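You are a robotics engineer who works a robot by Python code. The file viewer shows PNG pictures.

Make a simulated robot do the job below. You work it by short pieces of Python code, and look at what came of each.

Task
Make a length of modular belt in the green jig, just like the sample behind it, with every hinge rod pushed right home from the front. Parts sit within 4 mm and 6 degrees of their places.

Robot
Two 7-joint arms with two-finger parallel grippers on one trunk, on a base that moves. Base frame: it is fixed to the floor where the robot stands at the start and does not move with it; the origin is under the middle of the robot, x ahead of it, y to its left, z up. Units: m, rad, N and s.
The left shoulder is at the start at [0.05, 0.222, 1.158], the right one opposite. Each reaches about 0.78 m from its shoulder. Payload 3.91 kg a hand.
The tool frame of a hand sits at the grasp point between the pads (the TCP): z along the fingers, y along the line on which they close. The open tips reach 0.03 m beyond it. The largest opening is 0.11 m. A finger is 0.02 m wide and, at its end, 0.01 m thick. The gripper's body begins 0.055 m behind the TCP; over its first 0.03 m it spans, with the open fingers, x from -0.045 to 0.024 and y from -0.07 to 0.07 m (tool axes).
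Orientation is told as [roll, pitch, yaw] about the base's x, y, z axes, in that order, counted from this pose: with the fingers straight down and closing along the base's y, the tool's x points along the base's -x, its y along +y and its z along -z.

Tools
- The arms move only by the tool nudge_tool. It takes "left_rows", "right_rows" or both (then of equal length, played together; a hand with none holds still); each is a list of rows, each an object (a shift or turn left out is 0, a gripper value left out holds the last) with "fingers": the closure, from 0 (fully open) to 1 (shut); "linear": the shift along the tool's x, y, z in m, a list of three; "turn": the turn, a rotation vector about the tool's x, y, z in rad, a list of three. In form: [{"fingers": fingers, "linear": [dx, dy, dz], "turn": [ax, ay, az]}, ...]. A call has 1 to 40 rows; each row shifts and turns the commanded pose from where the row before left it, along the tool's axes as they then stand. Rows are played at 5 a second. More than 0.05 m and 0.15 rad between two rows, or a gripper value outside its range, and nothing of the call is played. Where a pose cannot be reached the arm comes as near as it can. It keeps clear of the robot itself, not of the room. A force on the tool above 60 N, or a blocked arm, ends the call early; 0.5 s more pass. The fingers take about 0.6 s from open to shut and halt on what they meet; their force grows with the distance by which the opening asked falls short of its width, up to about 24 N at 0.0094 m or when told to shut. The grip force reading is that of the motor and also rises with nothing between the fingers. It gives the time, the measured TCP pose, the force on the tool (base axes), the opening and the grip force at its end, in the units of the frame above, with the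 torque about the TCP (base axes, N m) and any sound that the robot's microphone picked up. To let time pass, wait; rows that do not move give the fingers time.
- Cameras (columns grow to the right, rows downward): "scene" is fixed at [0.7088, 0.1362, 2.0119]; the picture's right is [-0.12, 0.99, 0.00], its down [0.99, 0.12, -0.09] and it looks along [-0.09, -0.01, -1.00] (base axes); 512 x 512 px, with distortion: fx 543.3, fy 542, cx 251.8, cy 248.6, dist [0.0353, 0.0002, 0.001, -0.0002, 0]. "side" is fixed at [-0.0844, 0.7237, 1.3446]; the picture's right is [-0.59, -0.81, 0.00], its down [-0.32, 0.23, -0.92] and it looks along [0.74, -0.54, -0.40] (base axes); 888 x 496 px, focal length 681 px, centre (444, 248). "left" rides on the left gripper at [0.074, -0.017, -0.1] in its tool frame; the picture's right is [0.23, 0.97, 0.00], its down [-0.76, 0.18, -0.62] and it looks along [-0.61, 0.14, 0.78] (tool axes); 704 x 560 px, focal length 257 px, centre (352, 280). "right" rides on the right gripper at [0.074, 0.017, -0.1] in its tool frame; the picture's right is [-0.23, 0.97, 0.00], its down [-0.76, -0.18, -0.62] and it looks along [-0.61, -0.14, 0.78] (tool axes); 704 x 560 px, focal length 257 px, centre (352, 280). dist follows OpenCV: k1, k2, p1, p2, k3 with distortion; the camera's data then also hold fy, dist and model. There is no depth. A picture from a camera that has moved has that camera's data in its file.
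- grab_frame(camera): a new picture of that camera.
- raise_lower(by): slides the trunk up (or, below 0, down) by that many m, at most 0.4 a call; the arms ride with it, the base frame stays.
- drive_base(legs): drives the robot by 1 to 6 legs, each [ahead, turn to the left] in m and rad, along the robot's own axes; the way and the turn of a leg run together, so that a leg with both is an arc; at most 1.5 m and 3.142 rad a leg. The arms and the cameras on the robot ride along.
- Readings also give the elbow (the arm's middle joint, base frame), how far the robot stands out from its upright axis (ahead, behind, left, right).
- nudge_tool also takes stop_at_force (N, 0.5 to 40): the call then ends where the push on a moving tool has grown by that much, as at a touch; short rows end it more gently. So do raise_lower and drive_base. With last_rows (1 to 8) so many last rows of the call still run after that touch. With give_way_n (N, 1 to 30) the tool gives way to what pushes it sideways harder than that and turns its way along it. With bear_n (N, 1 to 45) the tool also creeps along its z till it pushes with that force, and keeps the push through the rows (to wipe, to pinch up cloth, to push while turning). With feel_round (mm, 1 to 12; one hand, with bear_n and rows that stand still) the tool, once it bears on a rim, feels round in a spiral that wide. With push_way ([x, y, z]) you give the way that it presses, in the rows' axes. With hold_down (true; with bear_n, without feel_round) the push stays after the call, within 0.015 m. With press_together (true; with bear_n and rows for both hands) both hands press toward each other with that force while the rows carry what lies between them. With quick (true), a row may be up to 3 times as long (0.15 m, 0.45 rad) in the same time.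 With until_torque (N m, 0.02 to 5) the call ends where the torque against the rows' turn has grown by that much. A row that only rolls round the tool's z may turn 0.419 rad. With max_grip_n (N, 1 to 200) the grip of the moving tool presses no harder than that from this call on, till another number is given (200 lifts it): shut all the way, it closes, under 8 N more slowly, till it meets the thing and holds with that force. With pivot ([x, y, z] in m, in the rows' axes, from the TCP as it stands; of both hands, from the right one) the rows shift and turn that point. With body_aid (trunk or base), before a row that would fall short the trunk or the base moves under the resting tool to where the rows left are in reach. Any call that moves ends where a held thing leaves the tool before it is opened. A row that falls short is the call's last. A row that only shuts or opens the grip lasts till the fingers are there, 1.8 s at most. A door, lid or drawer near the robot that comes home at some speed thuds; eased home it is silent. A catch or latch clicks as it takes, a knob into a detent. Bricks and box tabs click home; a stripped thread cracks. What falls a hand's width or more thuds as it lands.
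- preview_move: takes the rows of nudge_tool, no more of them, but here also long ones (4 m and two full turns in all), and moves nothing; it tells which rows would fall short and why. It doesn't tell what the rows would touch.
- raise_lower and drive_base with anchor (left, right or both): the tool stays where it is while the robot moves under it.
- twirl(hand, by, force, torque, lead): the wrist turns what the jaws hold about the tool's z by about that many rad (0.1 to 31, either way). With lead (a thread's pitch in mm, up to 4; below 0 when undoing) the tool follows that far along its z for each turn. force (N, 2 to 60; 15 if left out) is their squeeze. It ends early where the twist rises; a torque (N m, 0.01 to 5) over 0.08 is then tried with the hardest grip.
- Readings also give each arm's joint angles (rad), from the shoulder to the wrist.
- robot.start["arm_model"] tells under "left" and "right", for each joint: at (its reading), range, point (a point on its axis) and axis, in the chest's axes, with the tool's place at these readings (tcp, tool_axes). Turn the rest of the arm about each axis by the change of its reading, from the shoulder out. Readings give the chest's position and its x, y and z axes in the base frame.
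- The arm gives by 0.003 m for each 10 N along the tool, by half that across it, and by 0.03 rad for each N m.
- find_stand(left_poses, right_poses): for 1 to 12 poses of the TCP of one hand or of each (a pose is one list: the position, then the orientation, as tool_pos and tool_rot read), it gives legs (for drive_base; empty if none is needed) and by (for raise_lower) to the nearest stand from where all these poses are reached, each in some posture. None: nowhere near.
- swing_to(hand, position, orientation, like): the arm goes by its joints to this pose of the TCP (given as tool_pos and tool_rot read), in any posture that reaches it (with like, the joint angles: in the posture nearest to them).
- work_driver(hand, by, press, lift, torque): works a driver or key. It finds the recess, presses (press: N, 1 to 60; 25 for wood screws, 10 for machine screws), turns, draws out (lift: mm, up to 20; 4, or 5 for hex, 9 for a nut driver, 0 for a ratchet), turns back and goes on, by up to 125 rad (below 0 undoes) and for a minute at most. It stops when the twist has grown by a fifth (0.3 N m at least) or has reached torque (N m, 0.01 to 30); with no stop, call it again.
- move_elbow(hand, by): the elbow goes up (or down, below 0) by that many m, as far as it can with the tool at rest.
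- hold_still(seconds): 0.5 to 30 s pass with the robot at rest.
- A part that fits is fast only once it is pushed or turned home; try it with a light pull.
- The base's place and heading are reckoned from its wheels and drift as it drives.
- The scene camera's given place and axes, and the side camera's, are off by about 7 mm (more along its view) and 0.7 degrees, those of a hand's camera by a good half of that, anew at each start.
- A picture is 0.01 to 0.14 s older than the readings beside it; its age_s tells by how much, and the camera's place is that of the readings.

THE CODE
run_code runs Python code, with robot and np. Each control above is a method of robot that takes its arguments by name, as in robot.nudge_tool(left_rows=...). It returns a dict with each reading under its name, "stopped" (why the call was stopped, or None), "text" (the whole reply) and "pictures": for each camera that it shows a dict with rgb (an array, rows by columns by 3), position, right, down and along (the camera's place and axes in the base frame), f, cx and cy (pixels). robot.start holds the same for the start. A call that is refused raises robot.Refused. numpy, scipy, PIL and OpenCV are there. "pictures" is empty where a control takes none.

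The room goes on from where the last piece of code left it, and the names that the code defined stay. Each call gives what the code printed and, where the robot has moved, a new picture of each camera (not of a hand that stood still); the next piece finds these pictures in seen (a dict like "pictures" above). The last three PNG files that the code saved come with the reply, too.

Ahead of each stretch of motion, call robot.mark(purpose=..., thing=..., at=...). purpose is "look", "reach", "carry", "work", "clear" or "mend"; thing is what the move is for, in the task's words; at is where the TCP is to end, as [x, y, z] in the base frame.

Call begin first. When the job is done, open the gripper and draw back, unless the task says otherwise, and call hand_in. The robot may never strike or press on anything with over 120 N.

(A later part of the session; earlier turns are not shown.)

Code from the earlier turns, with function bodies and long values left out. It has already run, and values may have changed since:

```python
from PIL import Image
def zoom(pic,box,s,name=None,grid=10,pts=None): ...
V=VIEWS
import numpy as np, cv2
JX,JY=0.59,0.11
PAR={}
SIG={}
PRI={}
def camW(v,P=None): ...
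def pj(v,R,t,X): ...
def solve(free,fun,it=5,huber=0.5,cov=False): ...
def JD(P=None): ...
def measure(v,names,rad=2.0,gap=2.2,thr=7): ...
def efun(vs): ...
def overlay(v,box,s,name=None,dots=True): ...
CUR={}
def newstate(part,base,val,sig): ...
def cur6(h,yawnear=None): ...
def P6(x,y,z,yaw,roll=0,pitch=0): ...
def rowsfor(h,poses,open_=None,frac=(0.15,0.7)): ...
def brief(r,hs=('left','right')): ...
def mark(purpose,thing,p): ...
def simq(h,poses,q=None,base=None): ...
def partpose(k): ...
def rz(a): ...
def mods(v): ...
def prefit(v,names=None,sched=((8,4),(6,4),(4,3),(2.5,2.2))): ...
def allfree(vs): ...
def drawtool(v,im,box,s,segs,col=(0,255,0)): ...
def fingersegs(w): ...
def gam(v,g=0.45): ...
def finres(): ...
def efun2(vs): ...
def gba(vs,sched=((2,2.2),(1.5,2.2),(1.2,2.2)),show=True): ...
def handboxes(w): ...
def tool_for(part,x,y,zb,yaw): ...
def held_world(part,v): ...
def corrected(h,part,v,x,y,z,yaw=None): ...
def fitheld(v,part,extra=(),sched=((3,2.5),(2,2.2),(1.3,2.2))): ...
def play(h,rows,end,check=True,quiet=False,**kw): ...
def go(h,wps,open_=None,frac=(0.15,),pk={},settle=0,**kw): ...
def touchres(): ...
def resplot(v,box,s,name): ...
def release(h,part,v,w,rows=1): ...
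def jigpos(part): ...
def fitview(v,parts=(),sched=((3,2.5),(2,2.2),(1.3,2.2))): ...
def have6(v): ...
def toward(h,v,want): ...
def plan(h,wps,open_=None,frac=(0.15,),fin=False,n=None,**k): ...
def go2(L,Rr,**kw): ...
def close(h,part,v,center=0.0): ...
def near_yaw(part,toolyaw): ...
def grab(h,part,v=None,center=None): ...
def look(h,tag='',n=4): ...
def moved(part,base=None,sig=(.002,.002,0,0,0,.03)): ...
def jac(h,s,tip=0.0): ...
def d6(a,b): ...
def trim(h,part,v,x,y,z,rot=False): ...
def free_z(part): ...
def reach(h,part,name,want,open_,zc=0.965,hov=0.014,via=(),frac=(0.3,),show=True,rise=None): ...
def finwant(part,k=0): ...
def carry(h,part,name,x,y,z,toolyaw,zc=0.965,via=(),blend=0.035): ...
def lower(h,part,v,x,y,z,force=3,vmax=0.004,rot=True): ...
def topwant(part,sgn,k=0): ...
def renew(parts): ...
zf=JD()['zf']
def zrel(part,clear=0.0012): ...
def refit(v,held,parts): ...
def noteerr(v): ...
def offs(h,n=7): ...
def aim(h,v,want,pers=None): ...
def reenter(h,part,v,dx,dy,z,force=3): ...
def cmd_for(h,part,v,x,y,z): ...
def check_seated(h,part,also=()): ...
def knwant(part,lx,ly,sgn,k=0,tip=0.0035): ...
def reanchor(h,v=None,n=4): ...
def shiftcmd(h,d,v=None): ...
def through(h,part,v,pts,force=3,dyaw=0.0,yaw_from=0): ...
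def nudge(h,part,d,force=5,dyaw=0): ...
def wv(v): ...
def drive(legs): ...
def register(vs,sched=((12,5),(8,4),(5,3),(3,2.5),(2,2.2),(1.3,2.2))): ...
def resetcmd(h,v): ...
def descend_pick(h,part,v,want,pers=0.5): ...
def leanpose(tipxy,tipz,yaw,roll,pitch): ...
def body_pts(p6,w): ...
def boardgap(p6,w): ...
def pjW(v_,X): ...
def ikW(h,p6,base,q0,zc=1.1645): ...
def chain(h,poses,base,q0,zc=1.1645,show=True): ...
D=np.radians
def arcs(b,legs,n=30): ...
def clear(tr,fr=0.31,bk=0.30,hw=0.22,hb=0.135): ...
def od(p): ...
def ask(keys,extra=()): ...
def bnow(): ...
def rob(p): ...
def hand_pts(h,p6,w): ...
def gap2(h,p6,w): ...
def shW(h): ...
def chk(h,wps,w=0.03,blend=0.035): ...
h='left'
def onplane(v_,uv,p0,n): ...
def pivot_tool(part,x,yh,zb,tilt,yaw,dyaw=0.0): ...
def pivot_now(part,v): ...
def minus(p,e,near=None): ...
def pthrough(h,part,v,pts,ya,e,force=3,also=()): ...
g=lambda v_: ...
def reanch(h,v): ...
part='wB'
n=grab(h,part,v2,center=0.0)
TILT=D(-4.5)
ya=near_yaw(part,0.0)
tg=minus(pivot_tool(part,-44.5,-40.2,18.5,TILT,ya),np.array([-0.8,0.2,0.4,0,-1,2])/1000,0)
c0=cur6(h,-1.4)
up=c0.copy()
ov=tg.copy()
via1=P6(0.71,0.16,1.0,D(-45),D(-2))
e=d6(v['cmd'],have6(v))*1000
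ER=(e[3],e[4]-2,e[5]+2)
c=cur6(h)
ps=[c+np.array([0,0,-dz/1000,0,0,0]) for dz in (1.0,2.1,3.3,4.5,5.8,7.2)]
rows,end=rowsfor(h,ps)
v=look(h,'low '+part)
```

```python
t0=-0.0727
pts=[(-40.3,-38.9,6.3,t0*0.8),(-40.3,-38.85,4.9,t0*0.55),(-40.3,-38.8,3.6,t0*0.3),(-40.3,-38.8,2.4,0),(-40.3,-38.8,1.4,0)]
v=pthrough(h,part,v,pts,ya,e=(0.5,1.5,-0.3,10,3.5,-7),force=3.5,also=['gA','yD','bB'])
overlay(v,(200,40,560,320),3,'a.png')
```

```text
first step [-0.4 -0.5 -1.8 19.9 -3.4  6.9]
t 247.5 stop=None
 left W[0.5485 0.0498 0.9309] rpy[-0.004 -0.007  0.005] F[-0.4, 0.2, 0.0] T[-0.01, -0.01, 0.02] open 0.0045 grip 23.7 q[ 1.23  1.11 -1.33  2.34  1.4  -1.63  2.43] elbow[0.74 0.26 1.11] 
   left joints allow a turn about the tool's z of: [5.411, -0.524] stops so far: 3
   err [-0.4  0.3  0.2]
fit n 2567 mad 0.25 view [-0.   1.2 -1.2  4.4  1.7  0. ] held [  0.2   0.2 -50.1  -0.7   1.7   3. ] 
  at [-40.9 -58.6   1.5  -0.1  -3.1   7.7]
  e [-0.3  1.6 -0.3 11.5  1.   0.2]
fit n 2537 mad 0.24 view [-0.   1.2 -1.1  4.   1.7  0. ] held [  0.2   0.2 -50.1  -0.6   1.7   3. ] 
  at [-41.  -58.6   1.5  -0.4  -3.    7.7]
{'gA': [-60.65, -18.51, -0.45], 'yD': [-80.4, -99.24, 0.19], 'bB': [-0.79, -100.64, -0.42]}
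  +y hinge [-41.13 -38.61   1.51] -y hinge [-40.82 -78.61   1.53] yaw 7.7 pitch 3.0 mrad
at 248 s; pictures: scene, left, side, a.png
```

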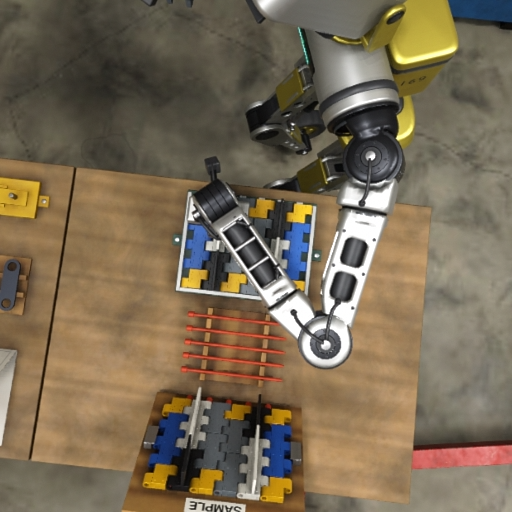

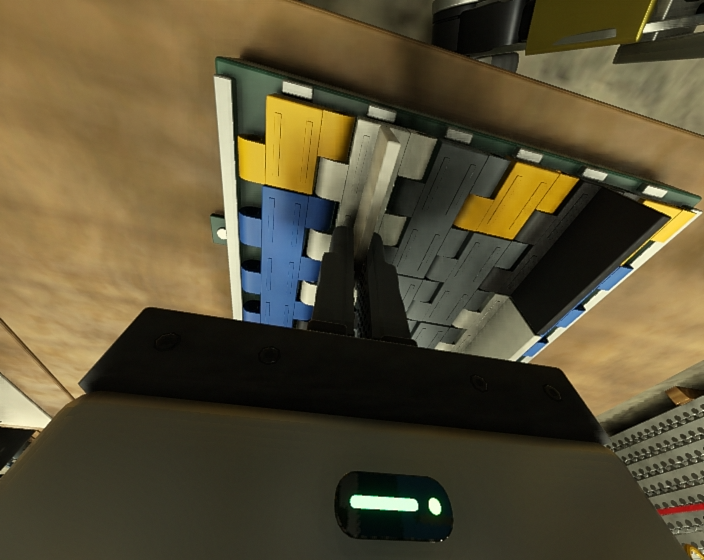

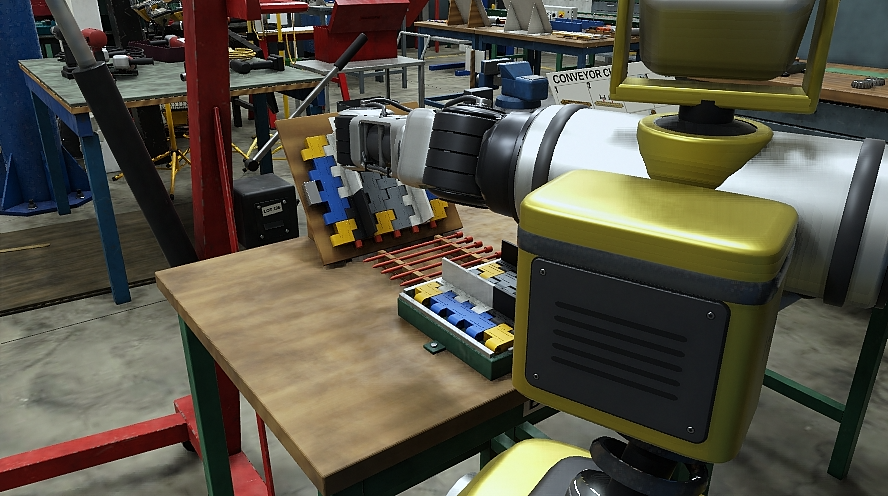

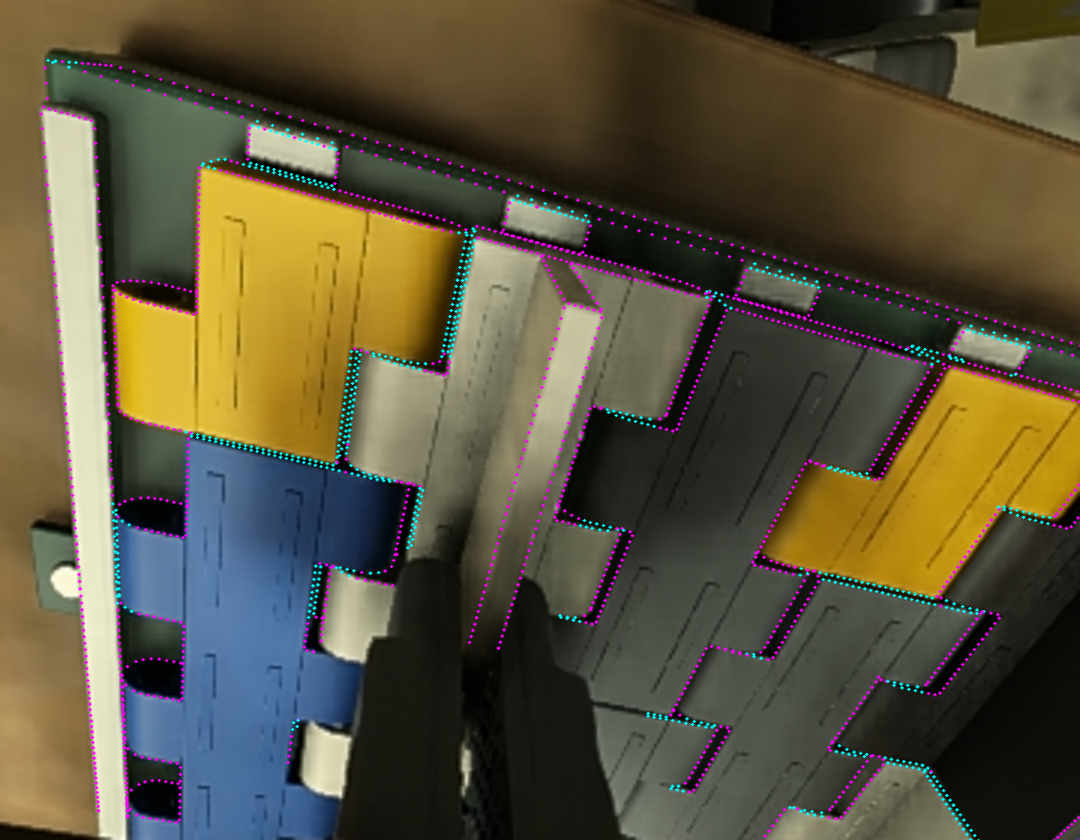

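```python
mark('clear','white module',cur6(h))
release(h,part,v,0.024)
v=check_seated(h,part,['gA','yD','bB','yE','kL','yA'])
print(JD())
print({k:jigpos(k)[[0,1,5]].tolist() for k in CUR if k[0]!='r'})
overlay(v,(200,40,704,360),2.3,'a.png')
```

```text
t 248.1 stop=None
 left W[0.5486 0.0498 0.9309] rpy[-0.003 -0.007  0.007] F[-0.3, 0.2, 1.0] T[-0.03, 0.0, -0.01] open 0.0236 grip 0.0 q[ 1.22  1.11 -1.33  2.34  1.4  -1.63  2.43] elbow[0.74 0.26 1.11] 
   left joints allow a turn about the tool's z of: [5.411, -0.524] stops so far: 3
fit n 2740 mad 0.29 view [ 0.1  1.2 -1.3  3.6  0.2 -1. ]
   wB [-41.07 -59.21   0.     0.     0.    -0.35] sd [0.03 0.03 0.   0.   0.   0.63] n 448
fit n 2666 mad 0.25 view [ 0.1  1.2 -1.3  3.7  0.6 -0.8]
   wB [-41.19 -59.    -0.34   0.2    0.49  -0.25] sd [0.06 0.07 0.2  1.13 1.81 0.71] n 460
fit n 2665 mad 0.20 view [ 0.   1.4 -1.   1.8  0.5 -0.6]
   wB [-41.08 -58.88   0.     0.     0.    -0.33] sd [0.04 0.05 0.   0.   0.   0.69] n 458
   gA [-60.63 -18.21   0.     0.     0.    -0.42] sd [0.05 0.06 0.   0.   0.   1.48] n 251
   yD [-80.34 -99.14   0.     0.     0.     0.11] sd [0.04 0.05 0.   0.   0.   1.65] n 220
   bB [  -0.63 -100.25    0.      0.      0.     -0.11] sd [0.07 0.08 0.   0.   0.   1.53] n 184
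   yE [-81.18  21.47   0.     0.     0.    -0.12] sd [0.05 0.07 0.   0.   0.   2.52] n 151
   kL [-61.17  60.68   0.     0.     0.    -0.3 ] sd [0.06 0.06 0.   0.   0.   1.41] n 332
   yA [-80.16 100.14   0.     0.     0.    -0.05] sd [0.06 0.12 0.   0.   0.   4.14] n 107
{'zf': np.float64(0.8788822955816126), 'zt': np.float64(0.8488189219218477), 'P': np.float64(0.04008963557197848), 'hw': np.float64(0.1284288467239503), 'hl': np.float64(0.10067588777469665), 'rw': np.float64(0.007457247178233926), 'hs': np.float64(0.006144227252757094), 'hb': np.float64(0.011262954393215967), 'hst': np.float64(0.0039579550300967836), 'sd': np.float64(0.004601318492787712), 'sw': np.float64(0.006622137699914258), 'pw': np.float64(0.13766907471948298), 'pf': np.float64(0.10565005590705125), 'pb': np.float64(0.11026445922628209), 'bolt': np.float64(0.148), 'zb': np.float64(0.008), 'pv': np.float64(0.0008071565856110938)}
{'yA': [-80.16, 100.14, -0.05], 'yB': [79.9, 100.15, 0.02], 'yC': [79.66, -19.29, 0.75], 'yD': [-80.34, -99.14, 0.11], 'yE': [-81.18, 21.47, -0.12], 'yF': [80.06, -100.34, 0.63], 'kL': [-61.17, 60.68, -0.3], 'kR': [60.56, -59.4, 0.49], 'wA': [39.36, 60.33, -0.02], 'wB': [-41.08, -58.88, -0.33], 'bA': [-0.43, 99.99, -0.11], 'bB': [-0.63, -100.25, -0.11], 'gA': [-60.63, -18.21, -0.42], 'gB': [19.13, -18.36, 0.24], 'gC': [-20.94, 20.57, 0.02], 'gD': [60.07, 20.61, -0.01]}
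at 248 s; pictures: scene, left, side, a.png
```

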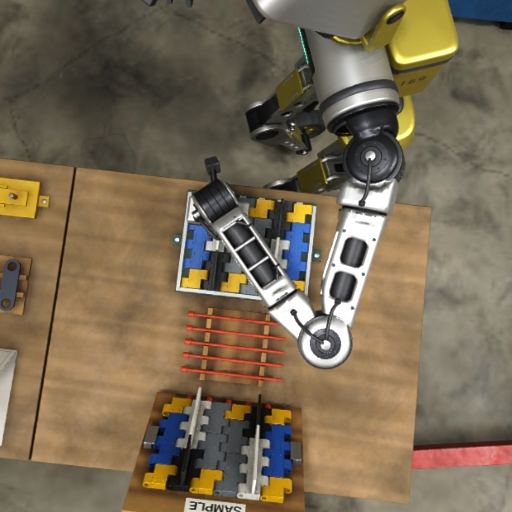

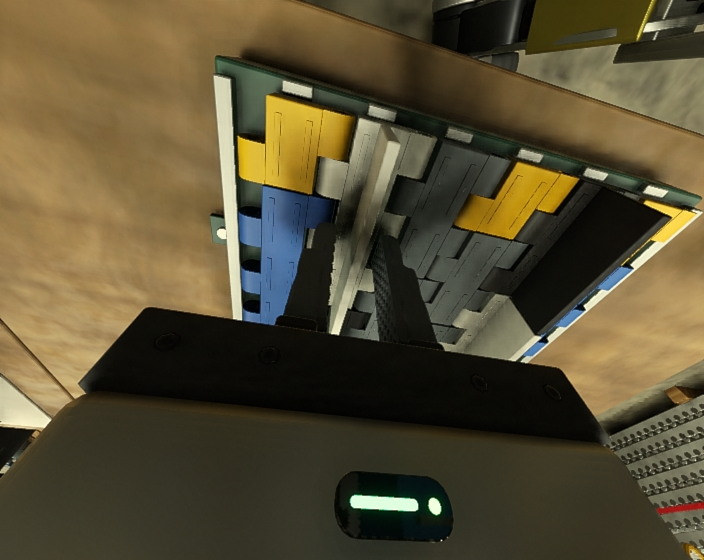

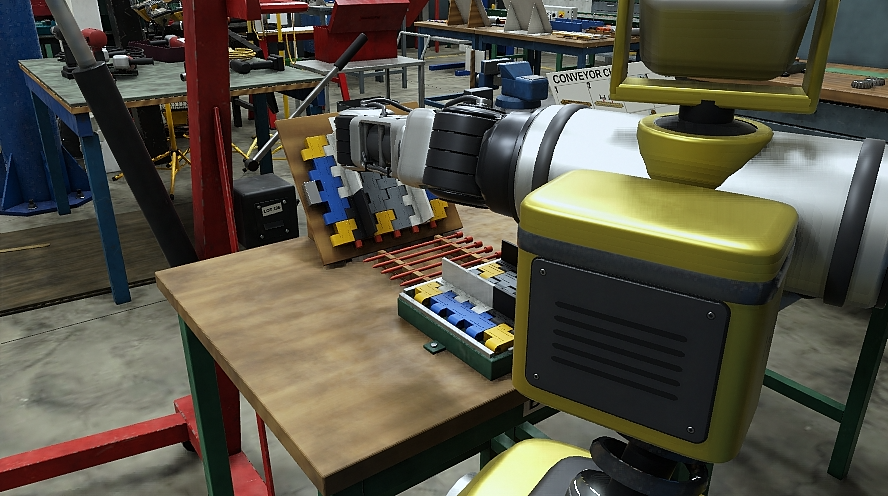

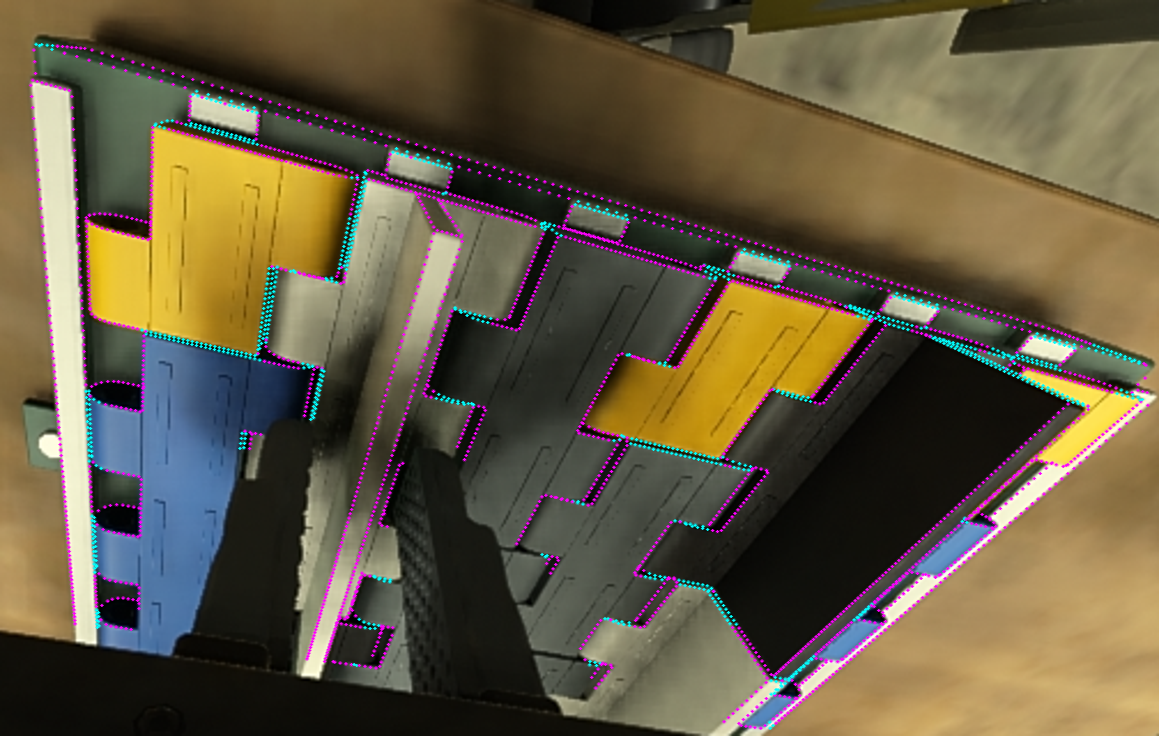

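```python
tg=P6(JX+0.050,JY-0.1425,zf+0.0405,-np.pi/2)
c0=cur6(h,0); up=c0.copy(); up[2]=0.975; ov=tg.copy(); ov[2]=0.975; ov[1]-=0.004
chk(h,[up,ov,tg],0.07,blend=0.025)
mark('reach','row 6 modules',tg)
r=go(h,[up,ov,tg],open_=0.070,frac=(0.3,),pk=dict(blend=0.025,fin=True))
v=look(h,'hover push'); prefit(v,sched=((5,3),(3,2.5)))
renew(['bB','yF','kR','wB','yD']); v['objs']=[CUR[k.split('_')[1]] if k.startswith('o_') else k for k in v['objs']]
fitview(v,['bB','yF','kR','wB','yD']); print('tool',((have6(v)[:3]-[JX,JY,zf])*1000).round(1),'e',(d6(v['cmd'],have6(v))*1000).round(1))
overlay(v,(60,0,660,360),1.9,'a.png')
```

```text
rows 16 wd 0.263..0.379 board gap 0.187
t 252.2 stop=None
 left W[ 0.6408 -0.0303  0.9199] rpy[-0.007  0.006 -1.569] F[-0.8, 0.6, 0.0] T[0.01, -0.03, 0.0] open 0.0704 grip 0.0 q[ 1.24  1.05 -1.33  1.86  1.41 -1.58  0.44] elbow[0.74 0.25 1.11] 
   left joints allow a turn about the tool's z of: [3.316, -2.618] stops so far: 3
   err [0.8 2.2 0.6]
fit n 2106 mad 0.22 view [ 0.7  1.9 -0.2  0.8 -1.  -1. ]
   bB [  0.06 -98.1    0.     0.     0.     0.11] sd [0.05 0.04 0.   0.   0.   0.72] n 426
   yF [ 80.45 -98.98   0.     0.     0.     0.62] sd [0.05 0.06 0.   0.   0.   2.18] n 225
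   kR [ 60.64 -57.71   0.     0.     0.     0.07] sd [0.04 0.06 0.   0.   0.   0.69] n 588
   wB [-40.71 -57.3    0.     0.     0.    -0.38] sd [0.05 0.06 0.   0.   0.   1.3 ] n 281
   yD [-79.77 -99.06   0.     0.     0.     0.21] sd [0.06 0.05 0.   0.   0.   1.74] n 253
tool [  51.1 -139.7   40.2] e [ 1.1  2.8 -0.3  6.7  6.3 -0.5]
at 252 s; pictures: scene, left, side, a.png
```

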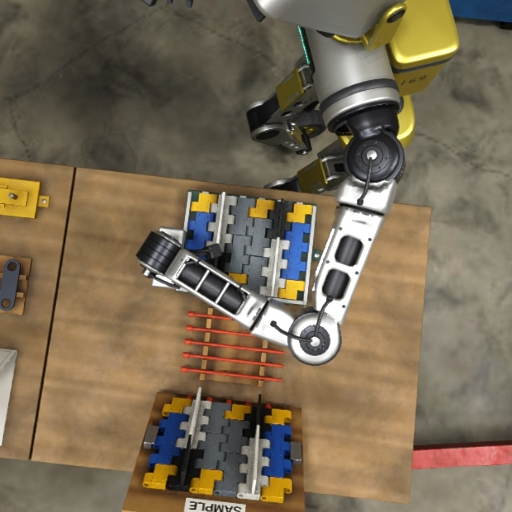

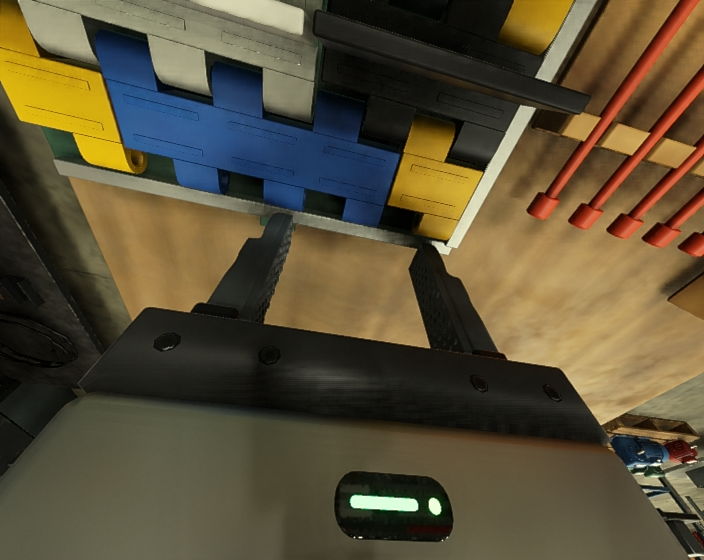

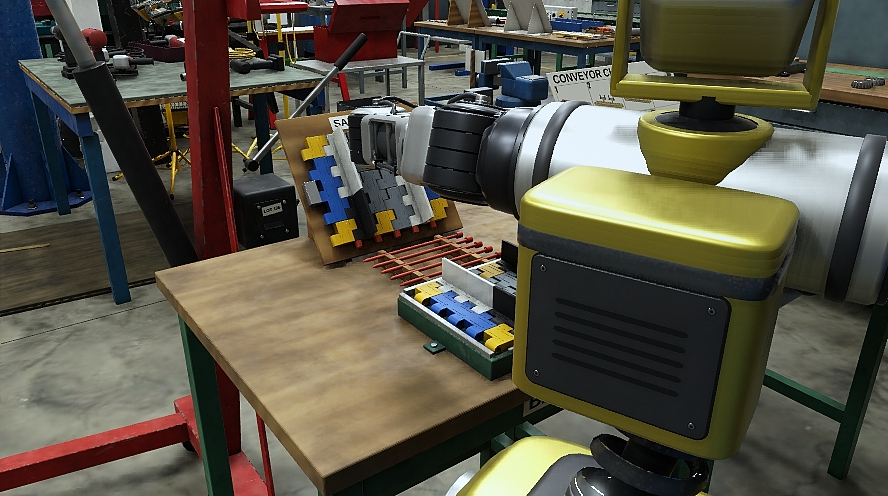

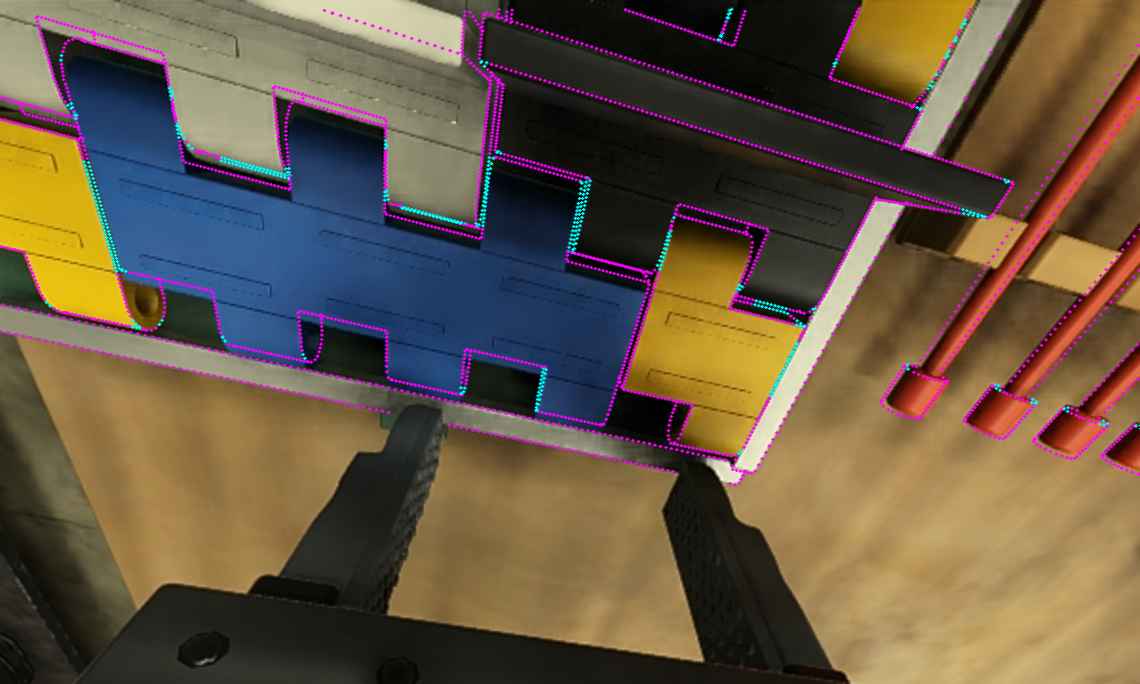

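```python
zoom(g(v),(0,0,330,240),3.8,'a.png',grid=20); zoom(g(v),(250,0,620,260),3.4,'b.png',grid=20)
for y0 in (-0.0595,):
    n=CUR['wB']; PAR[n][1]=JY+y0; PRI[n][1]=JY+y0
    fitview(v,['wB','bB','kR','yF','yD'],sched=((3,2.5),(2,2.2),(1.3,2.2)))
overlay(v,(0,0,400,240),3.2,'c.png')
```

```text
fit n 2062 mad 0.22 view [ 0.7  1.9 -0.1  0.3 -0.9 -1.1]
   wB [-40.72 -58.74   0.     0.     0.    -0.35] sd [0.05 0.04 0.   0.   0.   0.71] n 354
   bB [  0.1  -97.24   0.     0.     0.    -0.41] sd [0.05 0.05 0.   0.   0.   1.06] n 356
   kR [ 60.64 -57.67   0.     0.     0.     0.08] sd [0.04 0.06 0.   0.   0.   0.69] n 548
   yF [ 80.45 -98.96   0.     0.     0.     0.67] sd [0.05 0.06 0.   0.   0.   2.17] n 225
   yD [-79.82 -99.04   0.     0.     0.     0.19] sd [0.06 0.05 0.   0.   0.   1.78] n 244
at 252 s; pictures: a.png, b.png, c.png
```

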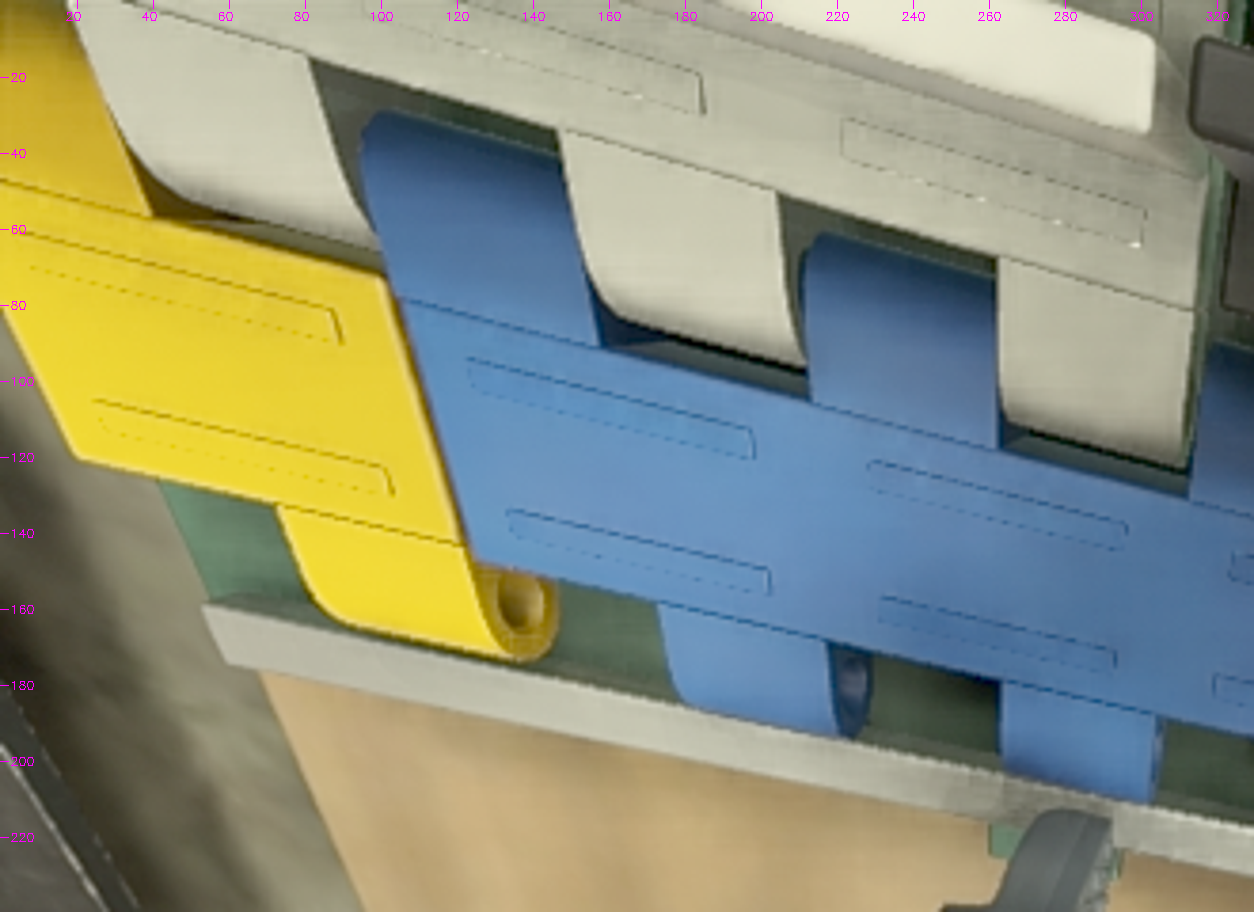

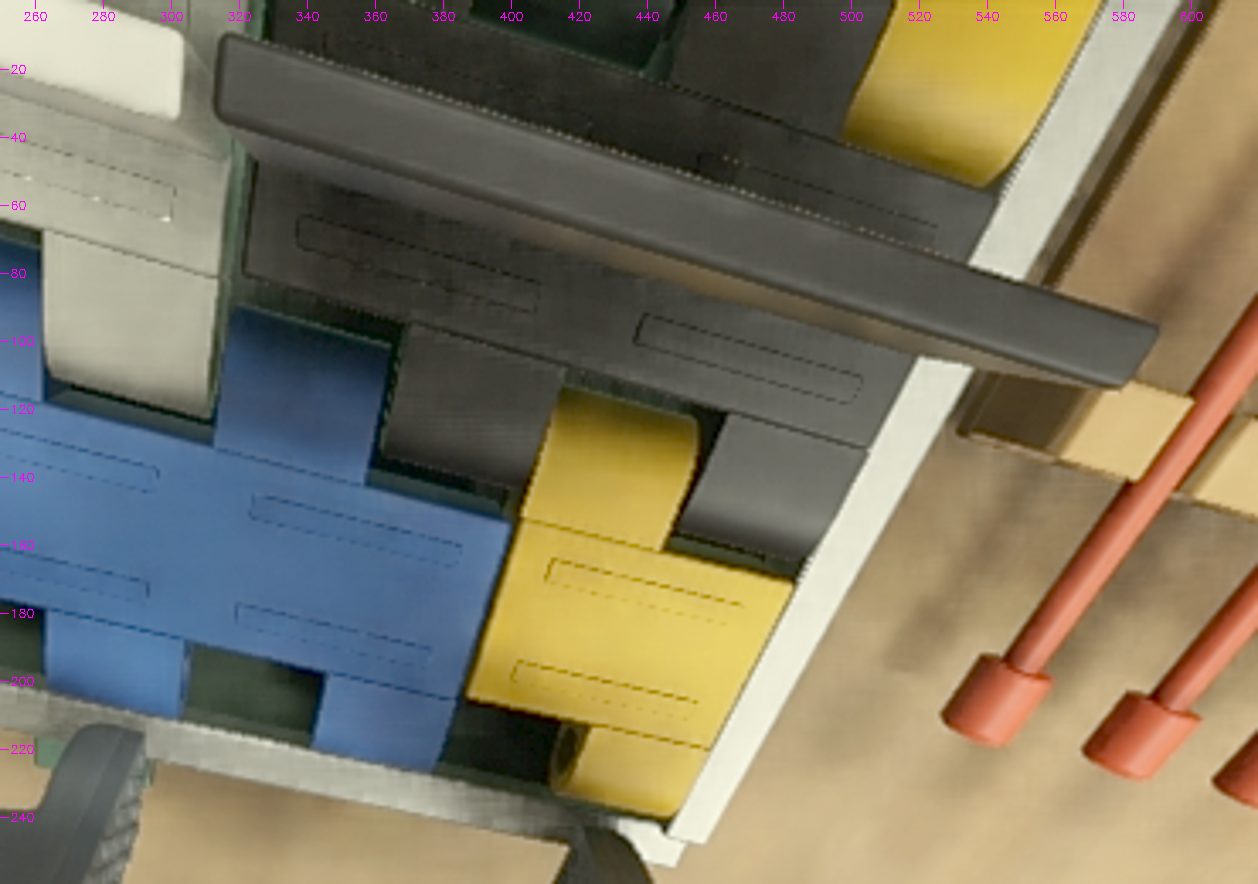

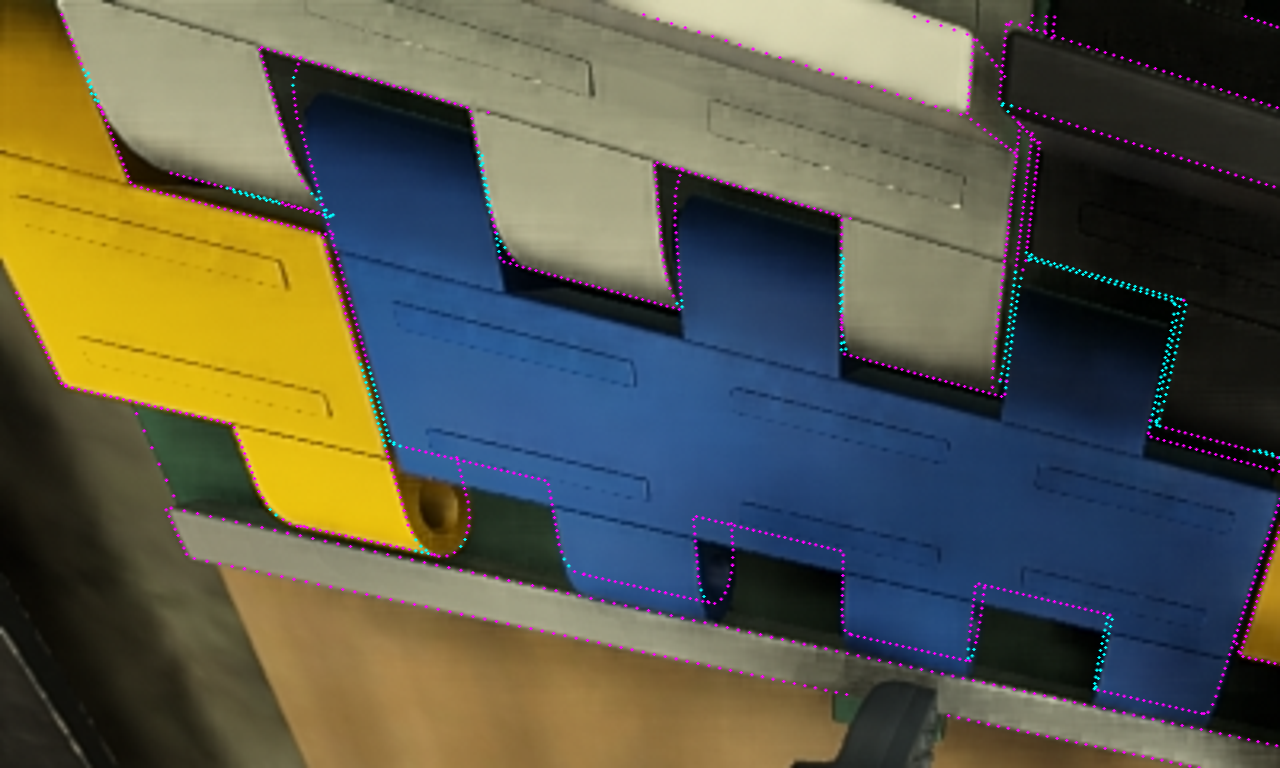

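```python
n=CUR['bB']; PAR[n][1]=JY-0.1004; PAR[n][5]=np.round(PAR[n][5]/np.pi)*np.pi; PRI[n][:]=PAR[n]
fitview(v,['wB','bB','kR','yF','yD'],sched=((1.6,2.2),(1.3,2.2),(1.3,2.2)))
overlay(v,(0,0,520,260),2.5,'c.png')
t=(have6(v)[:3]-[JX,JY,zf])*1000; print(t, have6(v)[3:])
print(fingersegs(0.07))
```

```text
fit n 2400 mad 0.22 view [ 0.7  1.9 -0.1 -0.3 -0.9 -1.3]
   wB [-40.71 -58.74   0.     0.     0.    -0.33] sd [0.05 0.04 0.   0.   0.   0.68] n 439
   bB [   0.07 -100.24    0.      0.      0.     -0.  ] sd [0.05 0.04 0.   0.   0.   0.64] n 613
   kR [ 60.64 -57.68   0.     0.     0.     0.06] sd [0.04 0.06 0.   0.   0.   0.69] n 588
   yF [ 80.46 -99.     0.     0.     0.     0.72] sd [0.05 0.06 0.   0.   0.   2.18] n 232
   yD [-79.82 -99.05   0.     0.     0.     0.21] sd [0.06 0.05 0.   0.   0.   1.86] n 232
[  51.0367 -139.6552   40.3135] [-0.0064  0.0056 -1.5716]
[[(-0.01, 0.035, 0.03), (0.01, 0.035, 0.03)], [(-0.01, 0.035, 0.0), (-0.01, 0.035, 0.03)], [(0.01, 0.035, 0.03), (0.01, 0.045000000000000005, 0.03)], [(0.01, 0.035, 0.0), (0.01, 0.035, 0.03)], [(0.01, 0.045000000000000005, 0.03), (-0.01, 0.045000000000000005, 0.03)], [(0.01, 0.045000000000000005, 0.0), (0.01, 0.045000000000000005, 0.03)], [(-0.01, 0.045000000000000005, 0.03), (-0.01, 0.035, 0.03)], [(-0.01, 0.045000000000000005, 0.0), (-0.01, 0.045000000000000005, 0.03)], [(-0.01, -0.035, 0.03), (0.01, -0.035, 0.03)], [(-0.01, -0.035, 0.0), (-0.01, -0.035, 0.03)], [(0.01, -0.035, 0.03), (0.01, -0.045000000000000005, 0.03)], [(0.01, -0.035, 0.0), (0.01, -0.035, 0.03)], [(0.01, -0.045000000000000005, 0.03), (-0.01, -0.045000000000000005, 0.03)], [(0.01, -0.045000000000000005, 0.0), (0.01, -0.045000000000000005, 0.03)], [(-0.01, -0.045000000000000005, 0.03), (-0.01, -0.035, 0.03)], [(-0.01, -0.045000000000000005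, 0.0), (-0.01, -0.045000000000000005, 0.03)]]
at 252 s; pictures: c.png
```

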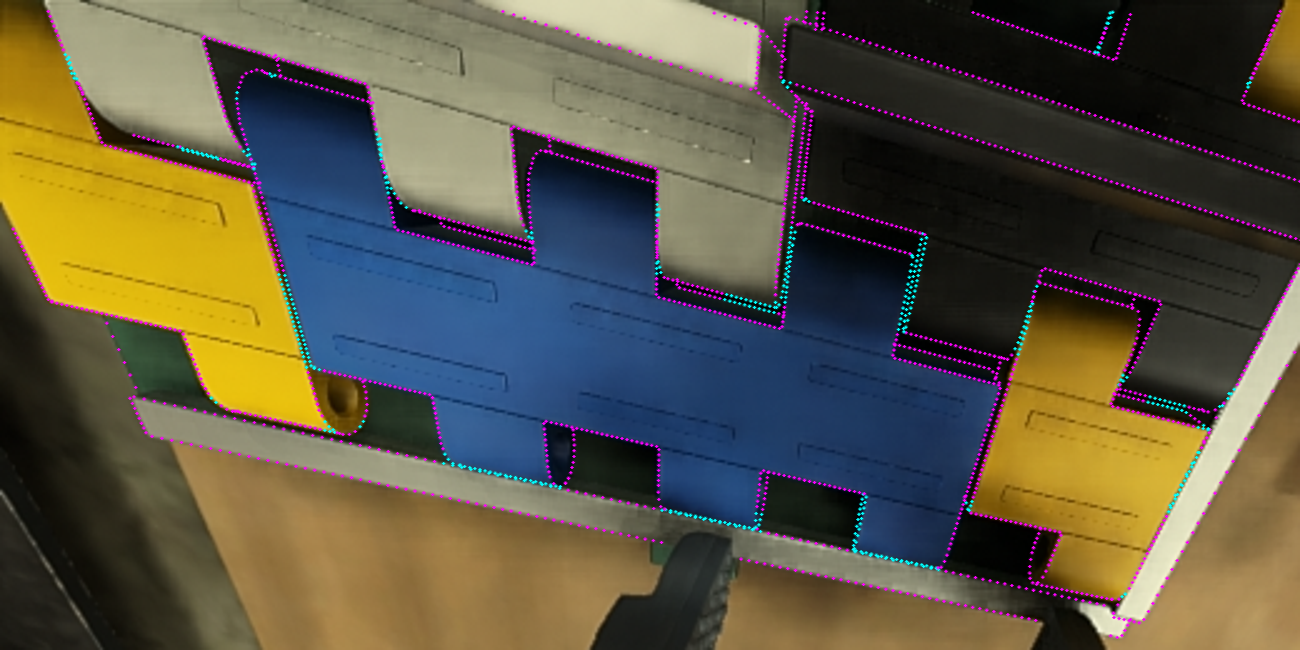

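```python
c=cur6(h); mark('work','row 6 modules',c+[0,0.005,0,0,0,0])
ps=[c+np.array([0,dy/1000,0,0,0,0]) for dy in (2,3.6,4.8,5.7)]
rows,end=rowsfor(h,ps); r=play(h,rows,end,stop_at_force=5)
v0=v; v=look(h,'pushed row6'); PAR['view%d'%v['i']][:]=PAR['view%d'%v0['i']]
oth=[k for k in mods(v) if k not in (CUR['bB'],CUR['yF'])]; prefit(v,oth,sched=((2.5,2.2),(1.5,2.2)))
print('tool',((have6(v)[:3]-[JX,JY,zf])*1000).round(1))
zoom(g(v),(0,0,520,270),2.5,'a.png',grid=20)
```

```text
t 253.5 stop=None
 left W[ 0.641  -0.0262  0.9188] rpy[-0.007  0.006 -1.569] F[-0.6, -0.5, 0.1] T[0.03, 0.0, 0.03] open 0.0704 grip 0.0 q[ 1.24  1.06 -1.32  1.88  1.42 -1.58  0.45] elbow[0.74 0.25 1.11] 
   left joints allow a turn about the tool's z of: [3.316, -2.443] stops so far: 3
   err [ 1.   0.6 -0.5]
tool [  51.3 -134.5   40.5]
at 254 s; pictures: scene, left, side, a.png
```

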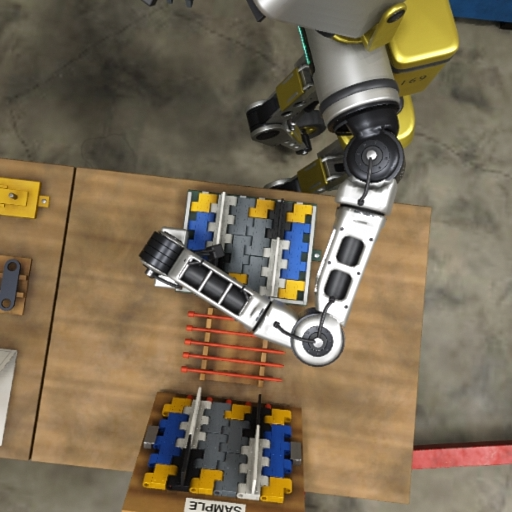

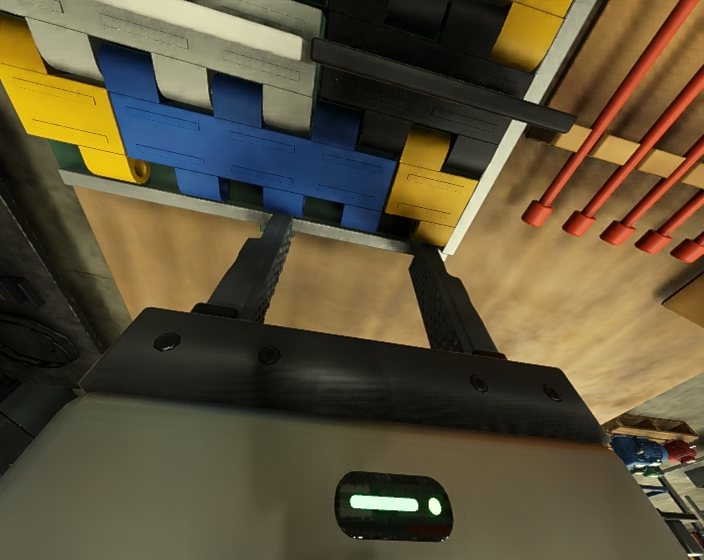

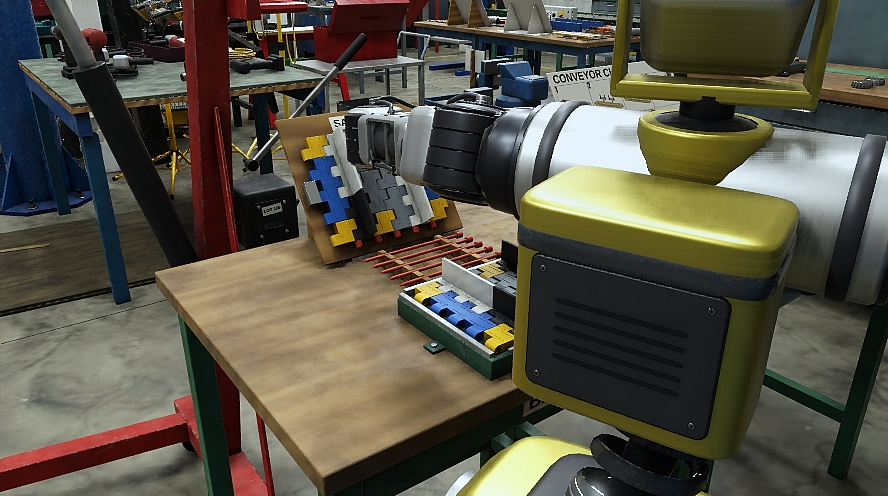

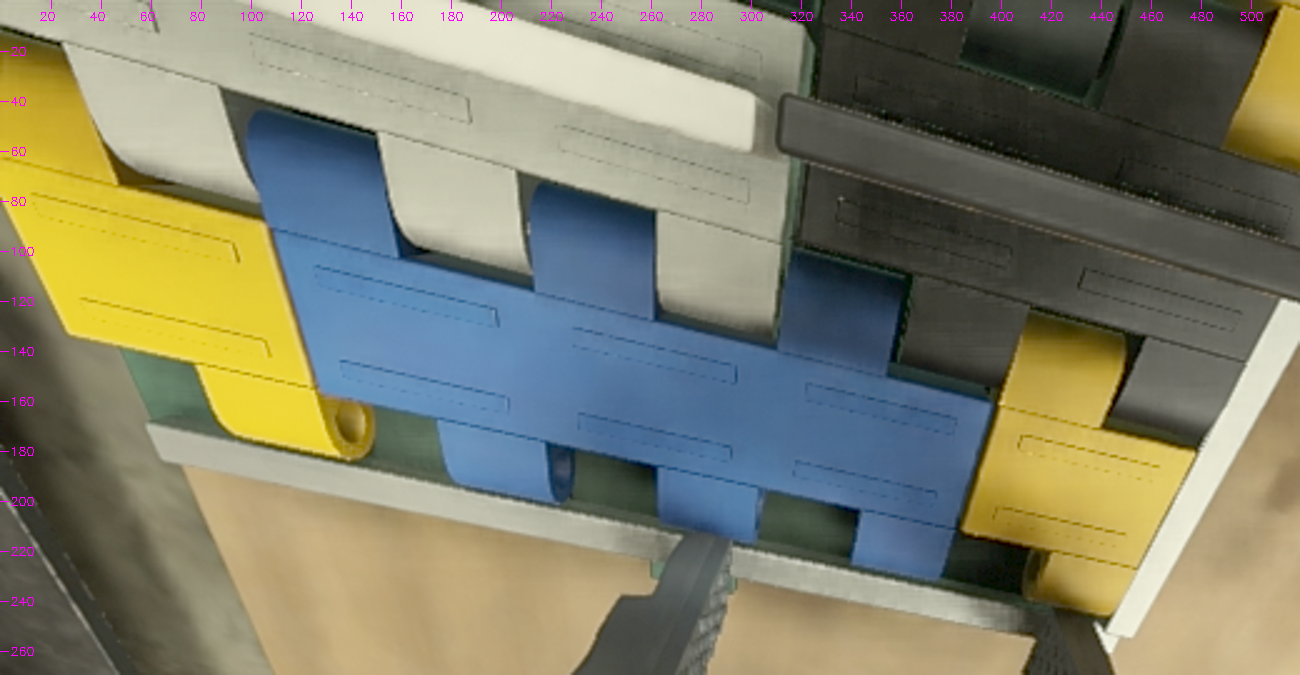

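```python
def fresh(v,parts,sig=(.002,.002,0,0,0,.03)):
    for p in parts:
        old=CUR[p]; n=newstate(p,'j',PAR[old].copy(),list(sig))
        v['objs']=[n if k==old else k for k in v['objs']]
def multi(v,part,dys=(-1.5,0,1.5),das=(0,),dxs=(0,)):
    n=CUR[part]; p0=PAR[n].copy(); res=[]
    for dy in dys:
      for da in das:
       for dx in dxs:
        PAR[n][:]=p0+[dx/1000,dy/1000,0,0,0,da]; PRI[n][:]=PAR[n]
        for rad in (2.2,1.6,1.3):
            measure(v,mods(v),rad,2.2); solve([n],efun([v]),it=1,huber=0.25*rad)
        measure(v,mods(v),0.8,2.2); k=len(v['M']['grp'].get(n,[])); res.append((k,PAR[n].copy()))
    res.sort(key=lambda t:-t[0]); PAR[n][:]=res[0][1]; PRI[n][:]=PAR[n]
    print(part,jigpos(part)[[0,1,5]],[(k,round((p[1]-JY)*1000,1)) for k,p in res])
fresh(v,['bB','yF','wB','kR'])
multi(v,'bB',dys=(0.8,1.8),das=(0.005,0.015)); multi(v,'yF',dys=(0,0.8,1.6)); multi(v,'wB',dys=(0,0.8)); multi(v,'kR',dys=(0,0.8))
fitview(v,['wB','bB','kR','yF'],sched=((1.3,2.2),(1.3,2.2)))
def hinge(k,side):
    """y of a module's hinge axis at its two ends (mm, jig)"""
    j=jigpos(k); L={'y':20,'g':40,'k':40,'w':60,'b':60}[k[0]]; a=np.radians(j[5]); return (j[1]+20*side+np.array([-L,L])*a).round(2)
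for k,s in (('wB',-1),('kR',-1),('yD',1),('bB',1),('yF',1)): print(k,hinge(k,s))
overlay(v,(0,0,520,260),2.5,'c.png')
```

```text
bB [  0.14 -98.9    0.54] [(567, np.float64(-98.9)), (566, np.float64(-98.9)), (517, np.float64(-98.9)), (515, np.float64(-98.9))]
yF [ 80.64 -98.1    0.94] [(184, np.float64(-98.1)), (183, np.float64(-98.1)), (183, np.float64(-98.1))]
wB [-40.34 -58.74  -0.1 ] [(348, np.float64(-58.7)), (347, np.float64(-58.7))]
kR [ 60.78 -57.44   0.32] [(484, np.float64(-57.4)), (482, np.float64(-57.4))]
fit n 2295 mad 0.20 view [-0.1  1.4  0.8 -0.2 -1.2 -1.5]
   wB [-40.74 -58.72   0.     0.     0.    -0.24] sd [0.04 0.03 0.   0.   0.   0.59] n 462
   bB [ -0.31 -98.99   0.     0.     0.     0.47] sd [0.04 0.03 0.   0.   0.   0.58] n 531
   kR [ 60.63 -57.7    0.     0.     0.     0.2 ] sd [0.04 0.06 0.   0.   0.   0.62] n 567
   yF [ 80.38 -98.22   0.     0.     0.     0.76] sd [0.05 0.06 0.   0.   0.   2.48] n 210
wB [-78.47 -78.97]
kR [-77.84 -77.56]
yD [-79.12 -78.98]
bB [-79.48 -78.5 ]
yF [-78.49 -77.95]
at 254 s; pictures: c.png
```

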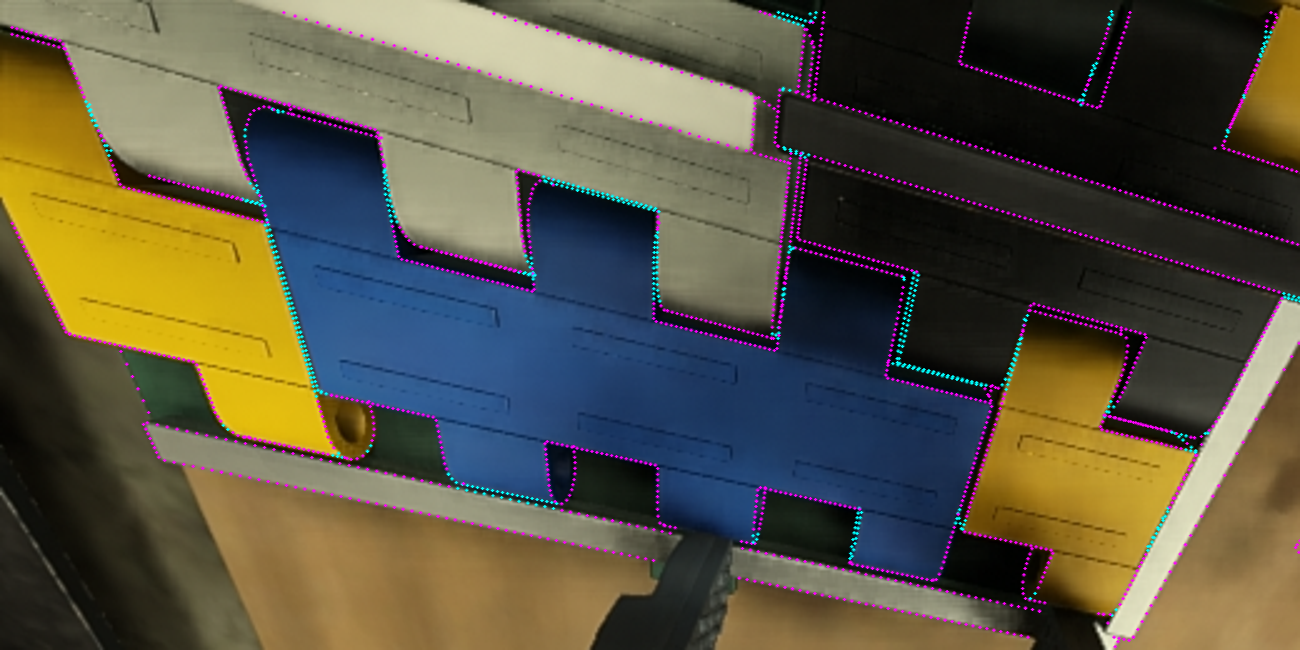

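```python
from scipy.ndimage import map_coordinates
from scipy.optimize import least_squares
def red(v_):
    if '_red' not in v_:
        a=v_['rgb'].astype(float); R_,G_,B_=a[...,0],a[...,1],a[...,2]
        v_['_red']=(R_-1.0*G_)/(R_+G_+B_+25)
    return v_['_red']
def prj(v_,X):
    R,t=camW(v_); return pj(v_,R,t,np.atleast_2d(X))
tags=['hover clear','hover slot yC','released yC','hover gA','at gA','hover push','pushed row6','hover slot yF','released yF','released gD','hover slot gB','hover slot gA']
RV=[[v_ for v_ in V if v_['tag']==t][-1] for t in tags]
print([(v_['i'],v_['cam']) for v_ in RV]); print(prj(RV[0],[0.743,0.03,0.871]))
ims=[]
for v_ in (RV[1],RV[3],RV[5],RV[0]): ims.append(np.clip(red(v_)[:360]*500,0,255).astype(np.uint8))
Image.fromarray(np.vstack([np.hstack(ims[:2]),np.hstack(ims[2:])])).save('a.png')
zoom(RV[4],(0,0,240,330),3.5,'b.png',grid=20)
```

```text
[(86, 'right'), (108, 'left'), (111, 'left'), (91, 'left'), (92, 'left'), (136, 'left'), (137, 'left'), (83, 'right'), (85, 'right'), (79, 'right'), (99, 'left'), (93, 'left')]
[[462.6716 135.5584]]
at 254 s; pictures: a.png, b.png
```

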